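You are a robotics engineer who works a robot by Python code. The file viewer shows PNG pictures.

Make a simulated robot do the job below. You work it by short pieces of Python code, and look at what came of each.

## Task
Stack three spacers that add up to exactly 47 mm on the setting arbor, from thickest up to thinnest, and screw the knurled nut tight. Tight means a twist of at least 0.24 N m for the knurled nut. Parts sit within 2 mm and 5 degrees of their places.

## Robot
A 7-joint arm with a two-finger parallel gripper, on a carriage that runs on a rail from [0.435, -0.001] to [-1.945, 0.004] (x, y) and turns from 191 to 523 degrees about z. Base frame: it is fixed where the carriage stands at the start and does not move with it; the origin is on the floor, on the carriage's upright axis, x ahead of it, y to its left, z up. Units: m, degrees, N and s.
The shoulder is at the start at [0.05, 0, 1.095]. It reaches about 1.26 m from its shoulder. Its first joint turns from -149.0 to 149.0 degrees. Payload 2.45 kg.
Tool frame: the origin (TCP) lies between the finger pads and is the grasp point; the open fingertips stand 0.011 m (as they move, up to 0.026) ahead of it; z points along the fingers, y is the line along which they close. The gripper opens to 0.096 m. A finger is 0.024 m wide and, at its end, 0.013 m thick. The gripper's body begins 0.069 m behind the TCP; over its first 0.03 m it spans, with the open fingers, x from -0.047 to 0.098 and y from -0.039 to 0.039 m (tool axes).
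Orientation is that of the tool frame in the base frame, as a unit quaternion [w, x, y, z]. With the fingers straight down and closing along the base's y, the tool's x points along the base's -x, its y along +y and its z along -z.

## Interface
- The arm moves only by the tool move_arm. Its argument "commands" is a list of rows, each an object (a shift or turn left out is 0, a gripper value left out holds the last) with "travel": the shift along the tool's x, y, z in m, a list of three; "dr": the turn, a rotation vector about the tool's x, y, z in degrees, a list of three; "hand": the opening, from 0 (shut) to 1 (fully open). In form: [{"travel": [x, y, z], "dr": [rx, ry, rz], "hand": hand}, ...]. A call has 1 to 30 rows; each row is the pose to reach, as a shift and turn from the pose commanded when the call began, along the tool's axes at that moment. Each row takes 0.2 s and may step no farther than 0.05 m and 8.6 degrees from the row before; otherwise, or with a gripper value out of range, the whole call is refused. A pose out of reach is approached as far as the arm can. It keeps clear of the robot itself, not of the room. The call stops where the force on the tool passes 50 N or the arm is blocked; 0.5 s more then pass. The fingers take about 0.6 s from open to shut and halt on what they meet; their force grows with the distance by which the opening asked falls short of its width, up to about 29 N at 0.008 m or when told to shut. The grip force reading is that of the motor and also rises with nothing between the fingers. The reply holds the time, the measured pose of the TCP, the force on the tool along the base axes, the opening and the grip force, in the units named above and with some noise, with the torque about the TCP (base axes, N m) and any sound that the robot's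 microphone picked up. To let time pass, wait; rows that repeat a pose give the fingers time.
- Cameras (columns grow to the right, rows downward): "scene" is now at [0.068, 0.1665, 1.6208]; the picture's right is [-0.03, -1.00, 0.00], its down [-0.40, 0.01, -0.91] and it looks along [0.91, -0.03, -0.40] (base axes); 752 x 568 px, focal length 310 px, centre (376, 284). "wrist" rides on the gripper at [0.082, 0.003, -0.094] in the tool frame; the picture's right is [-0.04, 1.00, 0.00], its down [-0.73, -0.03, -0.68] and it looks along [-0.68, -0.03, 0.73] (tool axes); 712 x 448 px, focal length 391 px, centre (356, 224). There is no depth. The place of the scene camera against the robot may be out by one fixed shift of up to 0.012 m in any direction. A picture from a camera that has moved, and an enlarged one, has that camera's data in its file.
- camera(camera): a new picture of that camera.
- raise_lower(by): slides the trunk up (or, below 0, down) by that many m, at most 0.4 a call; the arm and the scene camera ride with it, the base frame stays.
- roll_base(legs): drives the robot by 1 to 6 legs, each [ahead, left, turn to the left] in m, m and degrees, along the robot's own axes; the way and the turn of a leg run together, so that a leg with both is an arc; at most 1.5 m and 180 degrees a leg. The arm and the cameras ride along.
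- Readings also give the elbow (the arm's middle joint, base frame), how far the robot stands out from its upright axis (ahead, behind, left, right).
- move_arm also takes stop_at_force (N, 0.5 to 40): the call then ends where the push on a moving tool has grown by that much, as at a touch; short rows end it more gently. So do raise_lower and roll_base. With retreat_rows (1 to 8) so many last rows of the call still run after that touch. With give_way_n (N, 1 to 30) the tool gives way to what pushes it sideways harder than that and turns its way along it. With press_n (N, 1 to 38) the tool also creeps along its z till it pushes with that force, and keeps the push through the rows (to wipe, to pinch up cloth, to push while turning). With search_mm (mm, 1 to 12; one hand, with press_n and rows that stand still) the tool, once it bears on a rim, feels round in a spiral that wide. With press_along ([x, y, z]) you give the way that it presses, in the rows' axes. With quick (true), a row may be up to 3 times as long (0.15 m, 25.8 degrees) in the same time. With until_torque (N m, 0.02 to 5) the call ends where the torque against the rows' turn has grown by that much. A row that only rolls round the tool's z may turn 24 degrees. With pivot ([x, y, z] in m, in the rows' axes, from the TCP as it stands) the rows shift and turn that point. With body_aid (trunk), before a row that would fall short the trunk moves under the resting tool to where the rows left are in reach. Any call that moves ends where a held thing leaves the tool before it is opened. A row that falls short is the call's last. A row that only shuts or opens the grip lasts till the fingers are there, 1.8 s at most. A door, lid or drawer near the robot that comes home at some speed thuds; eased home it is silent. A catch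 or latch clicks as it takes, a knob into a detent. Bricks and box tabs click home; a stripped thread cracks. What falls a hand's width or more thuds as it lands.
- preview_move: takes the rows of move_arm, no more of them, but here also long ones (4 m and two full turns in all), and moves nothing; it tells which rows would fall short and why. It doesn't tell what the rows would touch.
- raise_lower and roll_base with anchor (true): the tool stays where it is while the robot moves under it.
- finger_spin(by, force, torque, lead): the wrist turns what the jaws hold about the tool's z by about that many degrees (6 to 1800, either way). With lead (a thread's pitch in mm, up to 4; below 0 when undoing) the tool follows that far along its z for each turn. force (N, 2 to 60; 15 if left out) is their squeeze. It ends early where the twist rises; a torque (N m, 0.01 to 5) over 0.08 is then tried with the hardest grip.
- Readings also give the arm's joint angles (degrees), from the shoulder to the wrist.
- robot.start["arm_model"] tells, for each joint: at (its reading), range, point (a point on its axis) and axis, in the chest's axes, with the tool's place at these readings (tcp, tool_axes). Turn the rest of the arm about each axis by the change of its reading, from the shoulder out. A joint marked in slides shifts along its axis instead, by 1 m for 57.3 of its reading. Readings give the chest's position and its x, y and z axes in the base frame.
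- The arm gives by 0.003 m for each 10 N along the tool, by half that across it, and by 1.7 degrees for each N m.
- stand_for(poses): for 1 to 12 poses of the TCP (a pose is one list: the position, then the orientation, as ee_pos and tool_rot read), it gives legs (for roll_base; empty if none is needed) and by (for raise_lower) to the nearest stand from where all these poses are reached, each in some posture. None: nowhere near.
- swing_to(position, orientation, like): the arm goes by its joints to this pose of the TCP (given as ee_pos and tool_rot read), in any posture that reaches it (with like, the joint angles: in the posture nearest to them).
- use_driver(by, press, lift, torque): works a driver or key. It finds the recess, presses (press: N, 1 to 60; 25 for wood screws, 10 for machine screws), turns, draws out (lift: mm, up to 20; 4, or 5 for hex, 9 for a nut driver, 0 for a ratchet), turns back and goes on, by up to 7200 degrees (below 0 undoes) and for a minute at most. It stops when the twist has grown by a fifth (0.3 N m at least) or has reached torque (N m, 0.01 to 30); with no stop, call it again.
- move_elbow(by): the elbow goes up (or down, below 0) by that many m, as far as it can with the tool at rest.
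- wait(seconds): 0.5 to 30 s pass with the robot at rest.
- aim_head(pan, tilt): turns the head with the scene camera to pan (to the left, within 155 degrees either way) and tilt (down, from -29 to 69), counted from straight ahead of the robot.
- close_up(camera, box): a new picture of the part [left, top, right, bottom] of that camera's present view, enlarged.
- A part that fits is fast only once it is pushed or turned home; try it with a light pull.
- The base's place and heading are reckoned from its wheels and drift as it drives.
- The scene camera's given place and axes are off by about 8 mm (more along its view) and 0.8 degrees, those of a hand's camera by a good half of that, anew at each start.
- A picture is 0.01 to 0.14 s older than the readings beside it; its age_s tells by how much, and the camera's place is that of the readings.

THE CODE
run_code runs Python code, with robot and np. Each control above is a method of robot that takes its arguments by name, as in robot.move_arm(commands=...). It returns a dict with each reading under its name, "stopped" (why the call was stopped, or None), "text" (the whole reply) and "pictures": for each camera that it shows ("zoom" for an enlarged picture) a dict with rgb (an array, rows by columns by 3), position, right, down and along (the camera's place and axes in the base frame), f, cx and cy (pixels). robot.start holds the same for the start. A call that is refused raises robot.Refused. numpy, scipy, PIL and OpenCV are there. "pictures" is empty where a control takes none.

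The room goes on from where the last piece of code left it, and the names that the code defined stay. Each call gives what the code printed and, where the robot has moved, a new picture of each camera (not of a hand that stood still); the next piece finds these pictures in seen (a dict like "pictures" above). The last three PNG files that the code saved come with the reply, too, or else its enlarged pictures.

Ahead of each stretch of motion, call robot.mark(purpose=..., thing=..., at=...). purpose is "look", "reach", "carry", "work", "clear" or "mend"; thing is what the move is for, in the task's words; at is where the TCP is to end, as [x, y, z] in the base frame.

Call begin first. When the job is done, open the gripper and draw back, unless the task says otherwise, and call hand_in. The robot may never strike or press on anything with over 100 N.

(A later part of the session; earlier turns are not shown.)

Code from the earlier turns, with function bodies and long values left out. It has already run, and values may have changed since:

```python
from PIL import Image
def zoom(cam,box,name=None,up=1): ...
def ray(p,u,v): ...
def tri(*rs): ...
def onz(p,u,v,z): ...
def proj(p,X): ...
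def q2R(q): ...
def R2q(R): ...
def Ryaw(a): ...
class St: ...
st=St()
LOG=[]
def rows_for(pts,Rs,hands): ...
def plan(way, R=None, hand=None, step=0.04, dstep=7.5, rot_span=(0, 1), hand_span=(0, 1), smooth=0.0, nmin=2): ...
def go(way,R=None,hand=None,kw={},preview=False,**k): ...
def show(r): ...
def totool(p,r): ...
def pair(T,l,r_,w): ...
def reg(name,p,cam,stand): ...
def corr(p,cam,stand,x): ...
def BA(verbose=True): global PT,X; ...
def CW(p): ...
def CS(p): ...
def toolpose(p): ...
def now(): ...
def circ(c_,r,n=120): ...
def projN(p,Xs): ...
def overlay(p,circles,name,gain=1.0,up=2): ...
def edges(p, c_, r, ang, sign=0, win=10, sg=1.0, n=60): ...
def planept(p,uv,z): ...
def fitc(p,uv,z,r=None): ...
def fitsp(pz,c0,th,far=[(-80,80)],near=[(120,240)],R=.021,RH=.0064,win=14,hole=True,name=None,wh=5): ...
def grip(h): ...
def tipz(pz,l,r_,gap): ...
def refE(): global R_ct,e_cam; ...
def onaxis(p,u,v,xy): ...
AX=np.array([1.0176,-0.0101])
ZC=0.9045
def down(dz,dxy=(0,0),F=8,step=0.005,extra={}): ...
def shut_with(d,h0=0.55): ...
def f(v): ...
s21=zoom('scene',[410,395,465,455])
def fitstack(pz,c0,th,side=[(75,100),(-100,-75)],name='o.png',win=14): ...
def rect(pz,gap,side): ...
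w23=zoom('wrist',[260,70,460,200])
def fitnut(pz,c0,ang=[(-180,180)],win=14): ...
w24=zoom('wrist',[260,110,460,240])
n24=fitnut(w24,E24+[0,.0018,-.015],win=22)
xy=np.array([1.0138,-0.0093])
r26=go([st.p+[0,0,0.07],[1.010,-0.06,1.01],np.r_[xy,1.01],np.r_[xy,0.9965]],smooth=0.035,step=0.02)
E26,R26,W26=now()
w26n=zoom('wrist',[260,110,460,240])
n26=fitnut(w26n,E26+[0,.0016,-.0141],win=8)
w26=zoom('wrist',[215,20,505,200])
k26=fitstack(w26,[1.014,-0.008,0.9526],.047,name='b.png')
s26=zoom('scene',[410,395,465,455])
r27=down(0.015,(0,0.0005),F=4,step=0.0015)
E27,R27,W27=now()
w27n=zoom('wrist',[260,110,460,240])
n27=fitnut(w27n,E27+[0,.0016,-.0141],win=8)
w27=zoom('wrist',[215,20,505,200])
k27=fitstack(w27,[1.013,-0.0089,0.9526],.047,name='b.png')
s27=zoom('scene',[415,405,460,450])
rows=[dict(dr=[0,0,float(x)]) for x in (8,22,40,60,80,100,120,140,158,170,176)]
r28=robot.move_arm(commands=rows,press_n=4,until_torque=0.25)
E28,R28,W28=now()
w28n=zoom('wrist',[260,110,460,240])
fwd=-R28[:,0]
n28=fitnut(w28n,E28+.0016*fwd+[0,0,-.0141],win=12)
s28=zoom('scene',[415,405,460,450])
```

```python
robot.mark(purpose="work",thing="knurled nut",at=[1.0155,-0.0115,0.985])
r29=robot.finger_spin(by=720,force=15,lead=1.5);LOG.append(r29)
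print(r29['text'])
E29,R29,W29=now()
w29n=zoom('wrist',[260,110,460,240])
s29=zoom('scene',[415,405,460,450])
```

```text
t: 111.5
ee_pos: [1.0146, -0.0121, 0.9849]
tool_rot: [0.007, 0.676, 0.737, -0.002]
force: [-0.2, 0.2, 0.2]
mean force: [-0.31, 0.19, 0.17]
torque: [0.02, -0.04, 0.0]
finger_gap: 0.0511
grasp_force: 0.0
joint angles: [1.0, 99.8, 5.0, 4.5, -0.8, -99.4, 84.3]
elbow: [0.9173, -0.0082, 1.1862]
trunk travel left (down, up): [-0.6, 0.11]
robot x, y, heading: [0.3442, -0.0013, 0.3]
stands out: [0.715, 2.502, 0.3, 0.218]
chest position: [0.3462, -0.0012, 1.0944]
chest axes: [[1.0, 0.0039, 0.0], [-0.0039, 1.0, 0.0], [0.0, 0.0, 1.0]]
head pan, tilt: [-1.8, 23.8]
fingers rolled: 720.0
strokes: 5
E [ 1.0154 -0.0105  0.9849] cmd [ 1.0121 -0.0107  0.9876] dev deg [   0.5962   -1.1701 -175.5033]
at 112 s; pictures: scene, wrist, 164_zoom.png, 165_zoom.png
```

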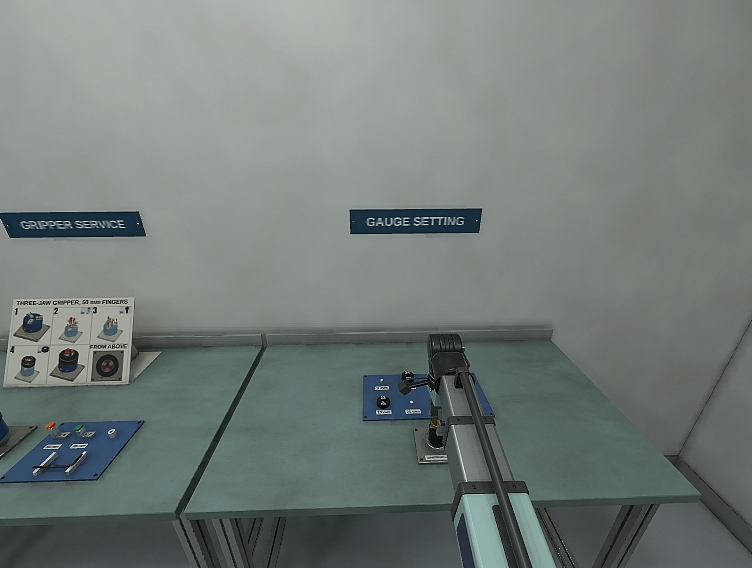

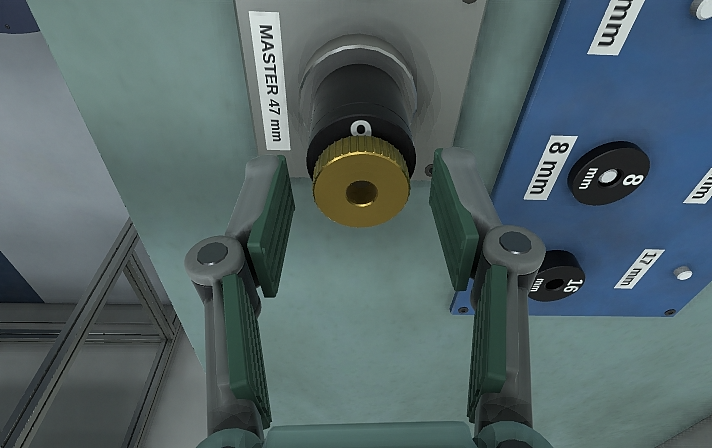

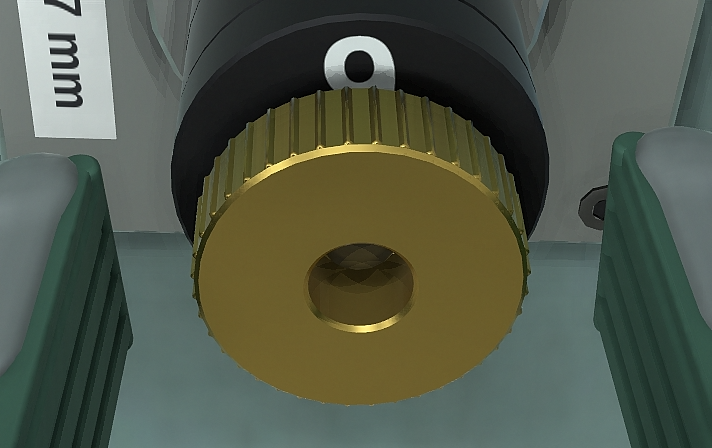

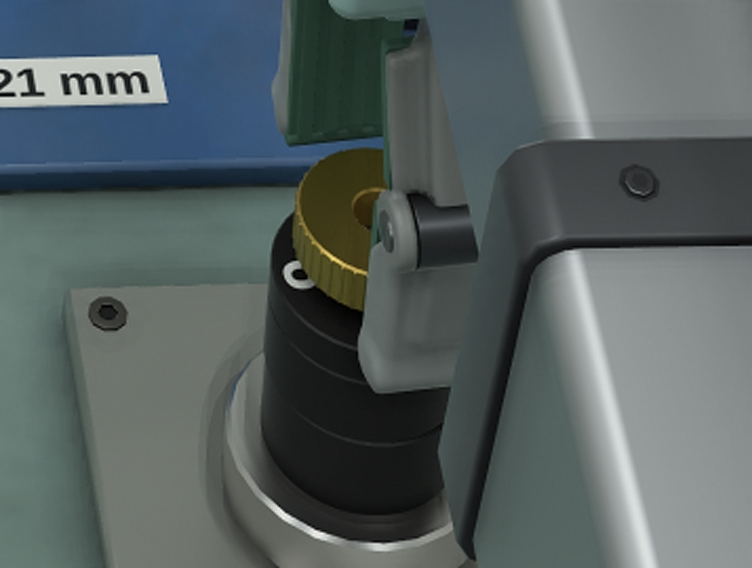

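```python
robot.mark(purpose="work",thing="knurled nut",at=[1.0155,-0.0115,0.981])
r30=robot.finger_spin(by=1440,force=15,lead=1.5,torque=0.35);LOG.append(r30)
print(r30['text'])
E30,R30,W30=now()
w30n=zoom('wrist',[260,110,460,240])
s30=zoom('scene',[415,405,460,450])
```

```text
t: 162.5
ee_pos: [1.0144, -0.011, 0.9843]
tool_rot: [0.005, -0.213, 0.977, -0.01]
force: [0.3, 0.1, -0.7]
mean force: [-0.26, -0.04, 0.16]
torque: [0.01, 0.0, 0.0]
finger_gap: 0.0509
grasp_force: 0.1
joint angles: [0.9, 99.7, 4.8, 4.6, -1.1, -98.9, -25.4]
elbow: [0.913, -0.0031, 1.1841]
trunk travel left (down, up): [-0.6, 0.11]
robot x, y, heading: [0.3442, -0.0013, 0.3]
stands out: [0.717, 2.502, 0.3, 0.218]
chest position: [0.3462, -0.0012, 1.0944]
chest axes: [[1.0, 0.0039, 0.0], [-0.0039, 1.0, 0.0], [0.0, 0.0, 1.0]]
head pan, tilt: [-1.8, 23.8]
fingers rolled: 601.0
strokes: 6
stopped: the twist at the wrist rose to the torque asked for
E [ 1.0132 -0.0083  0.9841] cmd [ 1.0121 -0.0107  0.9876] dev deg [ -0.46    -1.4572 -65.6467]
at 163 s; pictures: scene, wrist, 169_zoom.png, 170_zoom.png
```

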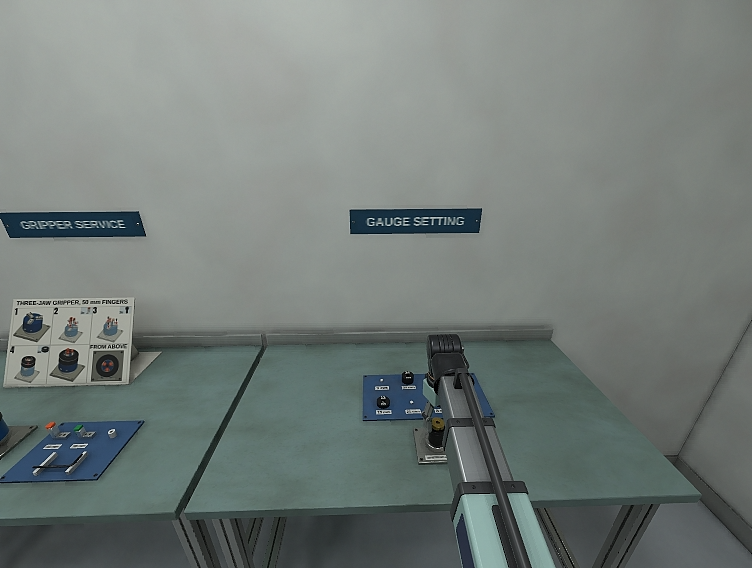

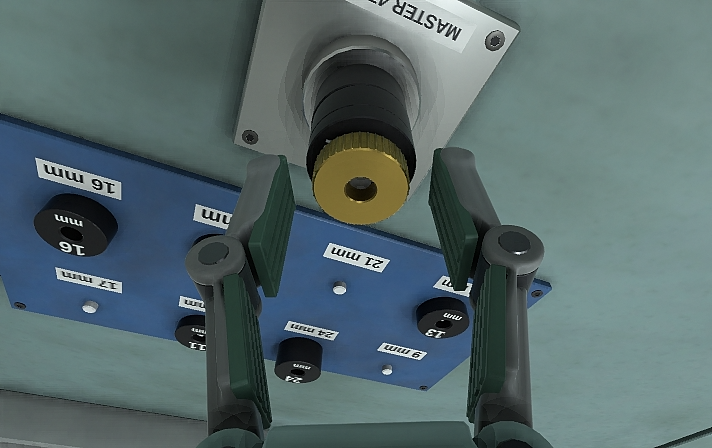

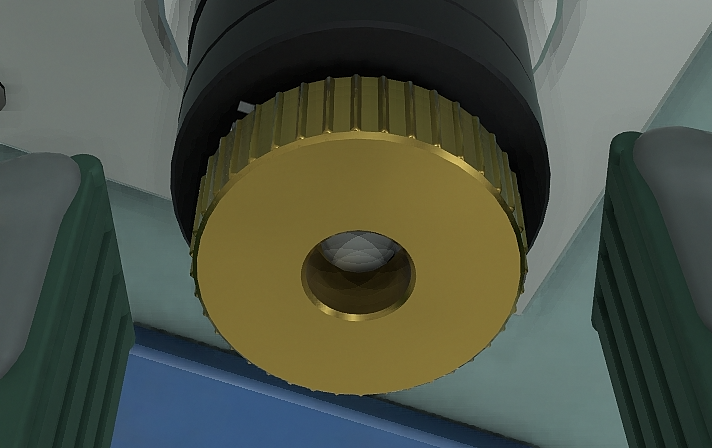

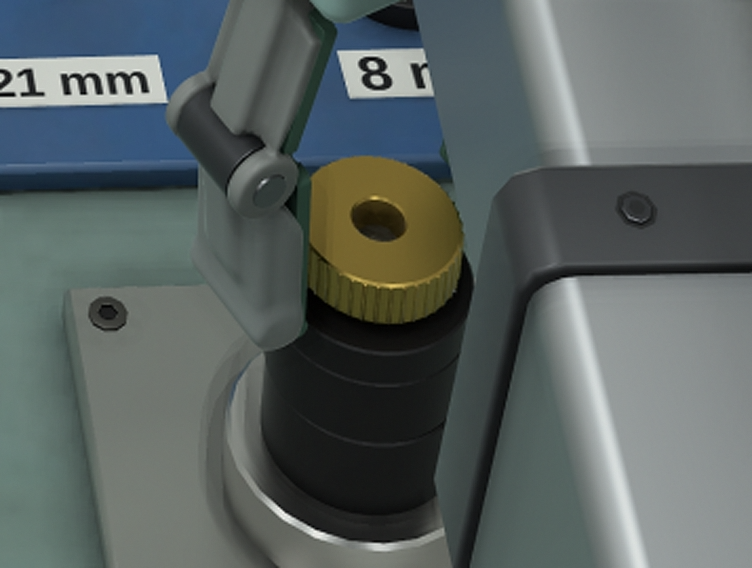

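```python
# nut thickness from the bore, seen on the bench
for pz,c_,vs in ((w23,np.array([1.0006,-0.1603,0.8955]),[(357,204),(357,214),(357,218),(357,258.5)]),(w24,n24,[(356,241.5),(356,256),(356,261.5),(356.5,321)])):
    p=CW(pz);d=c_[:2]-p['position'][:2];d/=np.linalg.norm(d)
    print([round((c_[2]-onaxis(p,u,v,c_[:2]+d*0.0053)[2])*1000,1) for u,v in vs])
# heights on the axis from the scene camera
S=CS(s30);print('nut top',onaxis(S,378.5,219.5,AX))
dd=AX-S['position'][:2];dd/=np.linalg.norm(dd)
S9=CS(s21)
for z9 in (ZC,):
    overlay(S,[(np.r_[AX,z9],.027),(np.r_[AX,z9+.0005],.021),(np.r_[AX,z9+.021],.021),(np.r_[AX,z9+.038],.021),(np.r_[AX,z9+.0465],.021),(np.r_[AX,onaxis(S,378.5,219.5,AX)[2]],.0165)],'c.png',1.6)
# wrist
p=CW(w30n)
n30=fitnut(w30n,onz(p,358,276,0.968),win=6)
e=edges(p,np.r_[n30[:2],n30[2]-.016],.021,[(65,115),(-115,-65)],1,win=10)
for dz in (.014,.015,.016,.017,.018): print(dz,fitc(p,e,n30[2]-dz-.0005),n30[:2])
```

```text
[np.float64(14.0), np.float64(11.4), np.float64(10.4), np.float64(0.4)]
[np.float64(14.1), np.float64(11.4), np.float64(10.4), np.float64(0.3)]
nut top [ 1.0176 -0.0101  0.9676]
nut [ 1.0155 -0.008   0.9684] 3.776937906706419e-05
0.014 (array([ 1.0153, -0.008 ,  0.0208]), np.float64(1.9209943672285346e-05)) [ 1.0155 -0.008 ]
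0.015 (array([ 1.0159, -0.0077,  0.021 ]), np.float64(1.9364770119151622e-05)) [ 1.0155 -0.008 ]
0.016 (array([ 1.0166, -0.0075,  0.0211]), np.float64(1.951920753154833e-05)) [ 1.0155 -0.008 ]
0.017 (array([ 1.0172, -0.0072,  0.0213]), np.float64(1.9673998972012316e-05)) [ 1.0155 -0.008 ]
0.018 (array([ 1.0179, -0.0069,  0.0215]), np.float64(1.982783001109982e-05)) [ 1.0155 -0.008 ]
at 163 s; pictures: c.png, o.png
```

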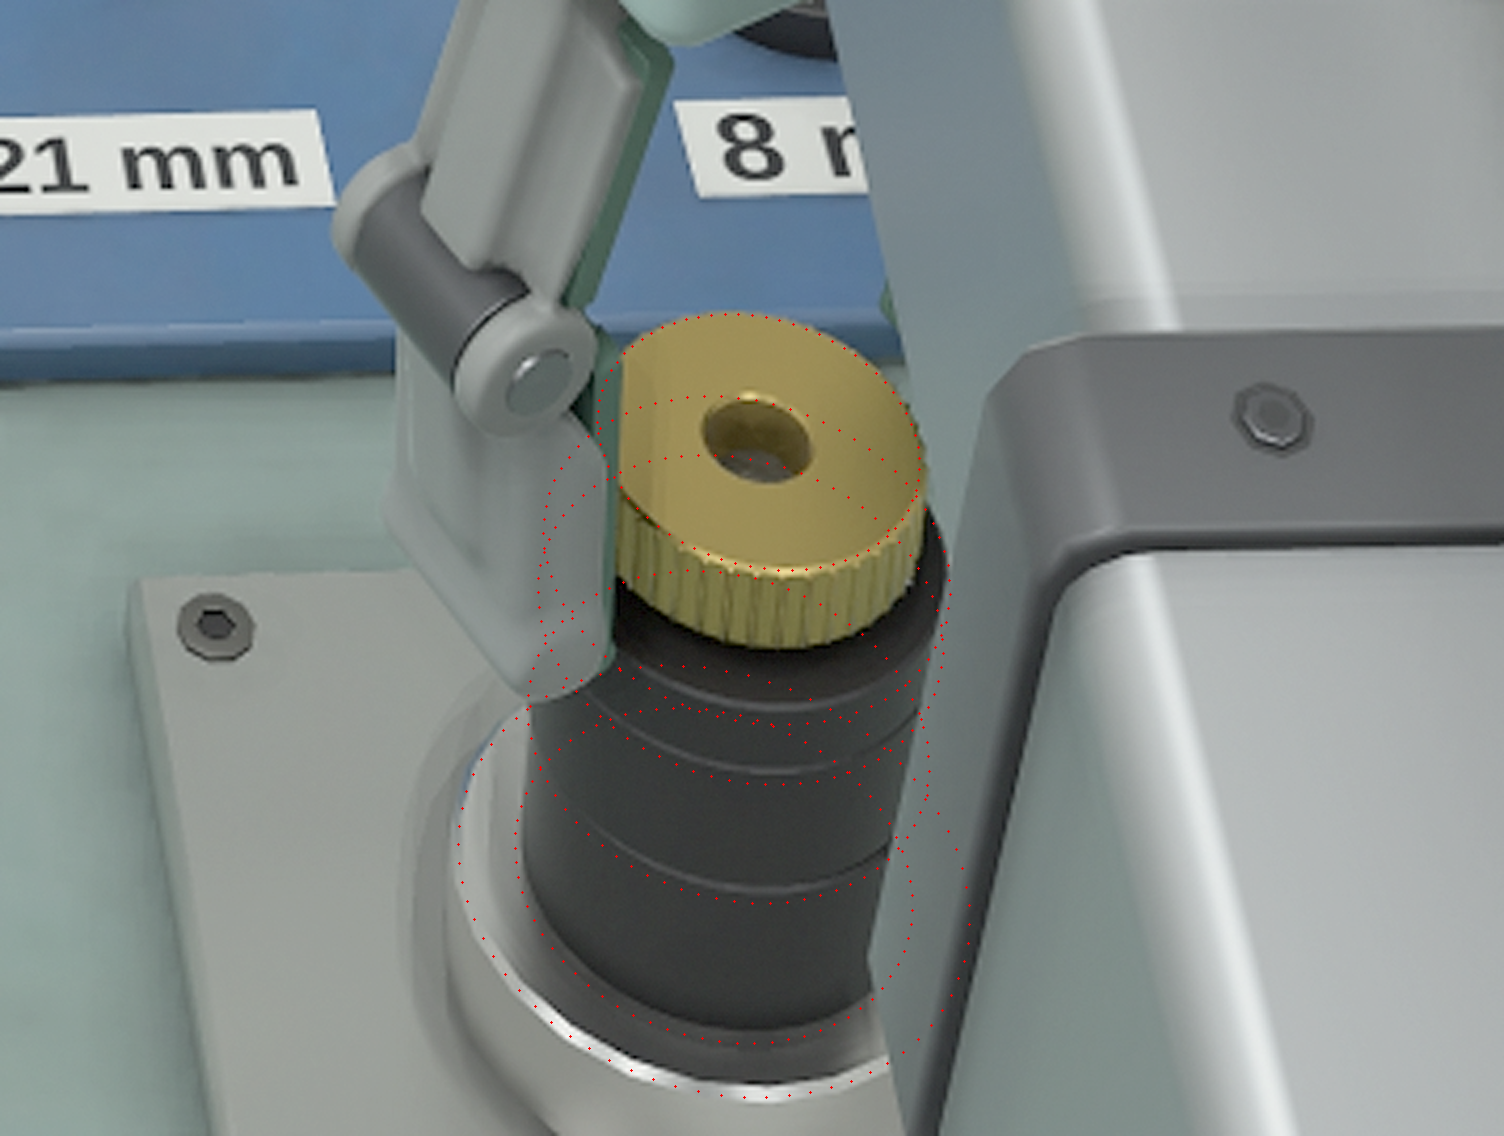

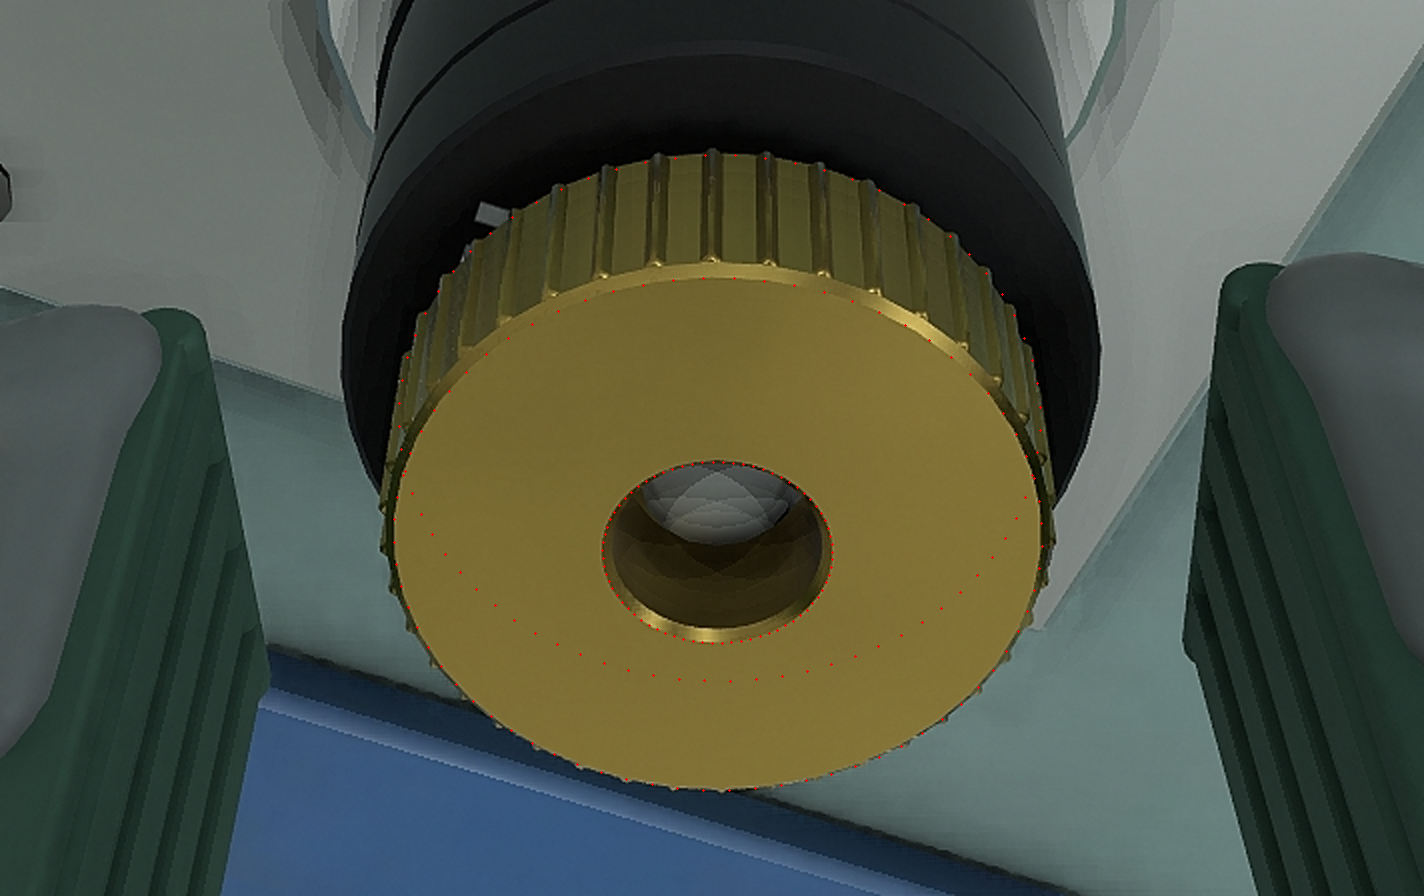

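```python
st.p=E30.copy();st.R=R30.copy();st.hand=0.53
robot.mark(purpose="clear",thing="knurled nut",at=[1.0,-0.06,1.11])
r31=go([st.p+[0,0,0.07],st.p+[-0.012,-0.05,0.125]],hand=1.0,smooth=0.04,step=0.03)
s31=zoom('scene',[410,400,470,465])
s31b=zoom('scene',[355,360,535,475])
w31=robot.camera(camera='wrist')['pictures']['wrist']
```

```text
t 164.5 stopped None pos [1.0024, -0.0602, 1.1101] cmd [ 1.0012 -0.0583  1.1091] rot [0.006, -0.209, 0.978, -0.01] F [0.4, -0.3, 0.1] T [0.02, 0.0, 0.01] gap 0.0957 gf 0.0 j [5.6, 111.0, 5.5, 5.3, -0.9, -109.9, -29.9]
at 165 s; pictures: scene, wrist, 173_zoom.png, 174_zoom.png
```

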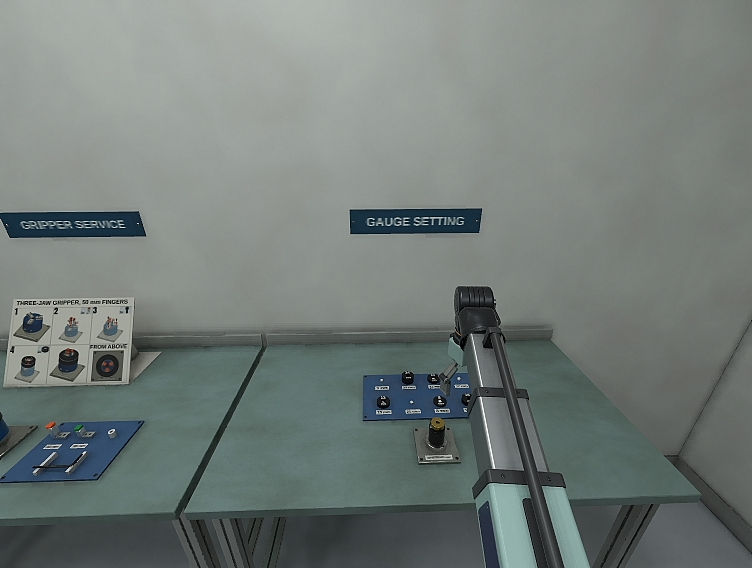

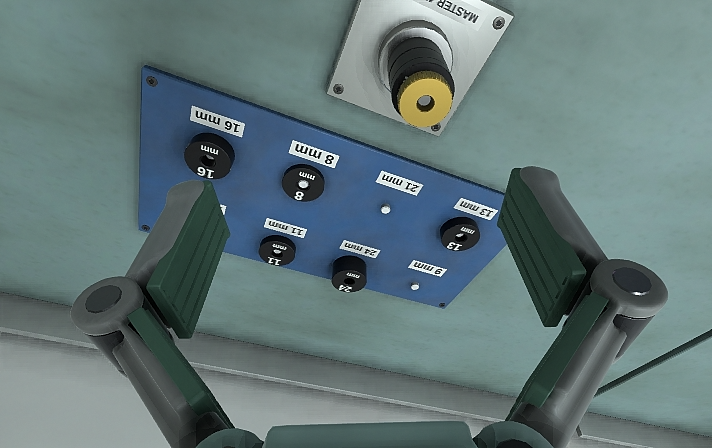

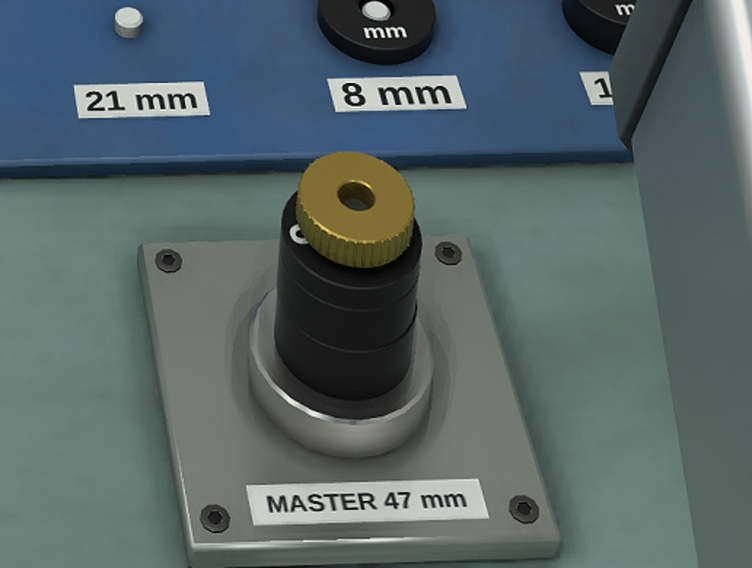

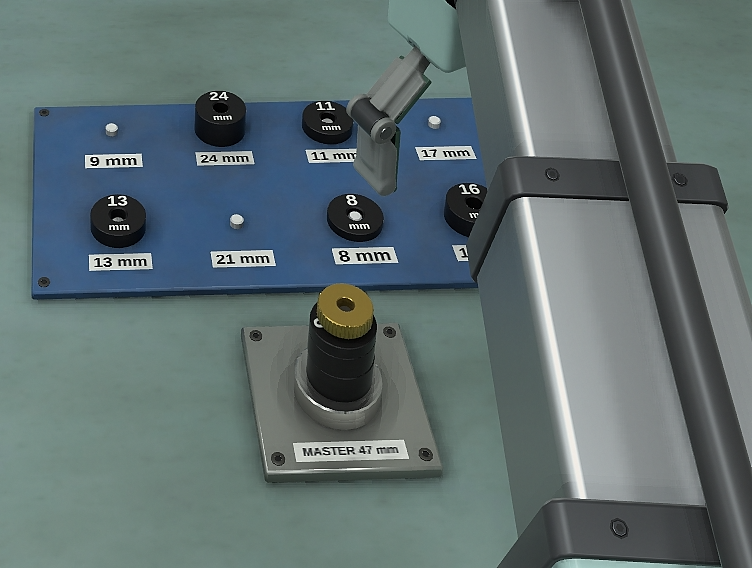

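Request:
hand_in()

```text
Handed in.
```

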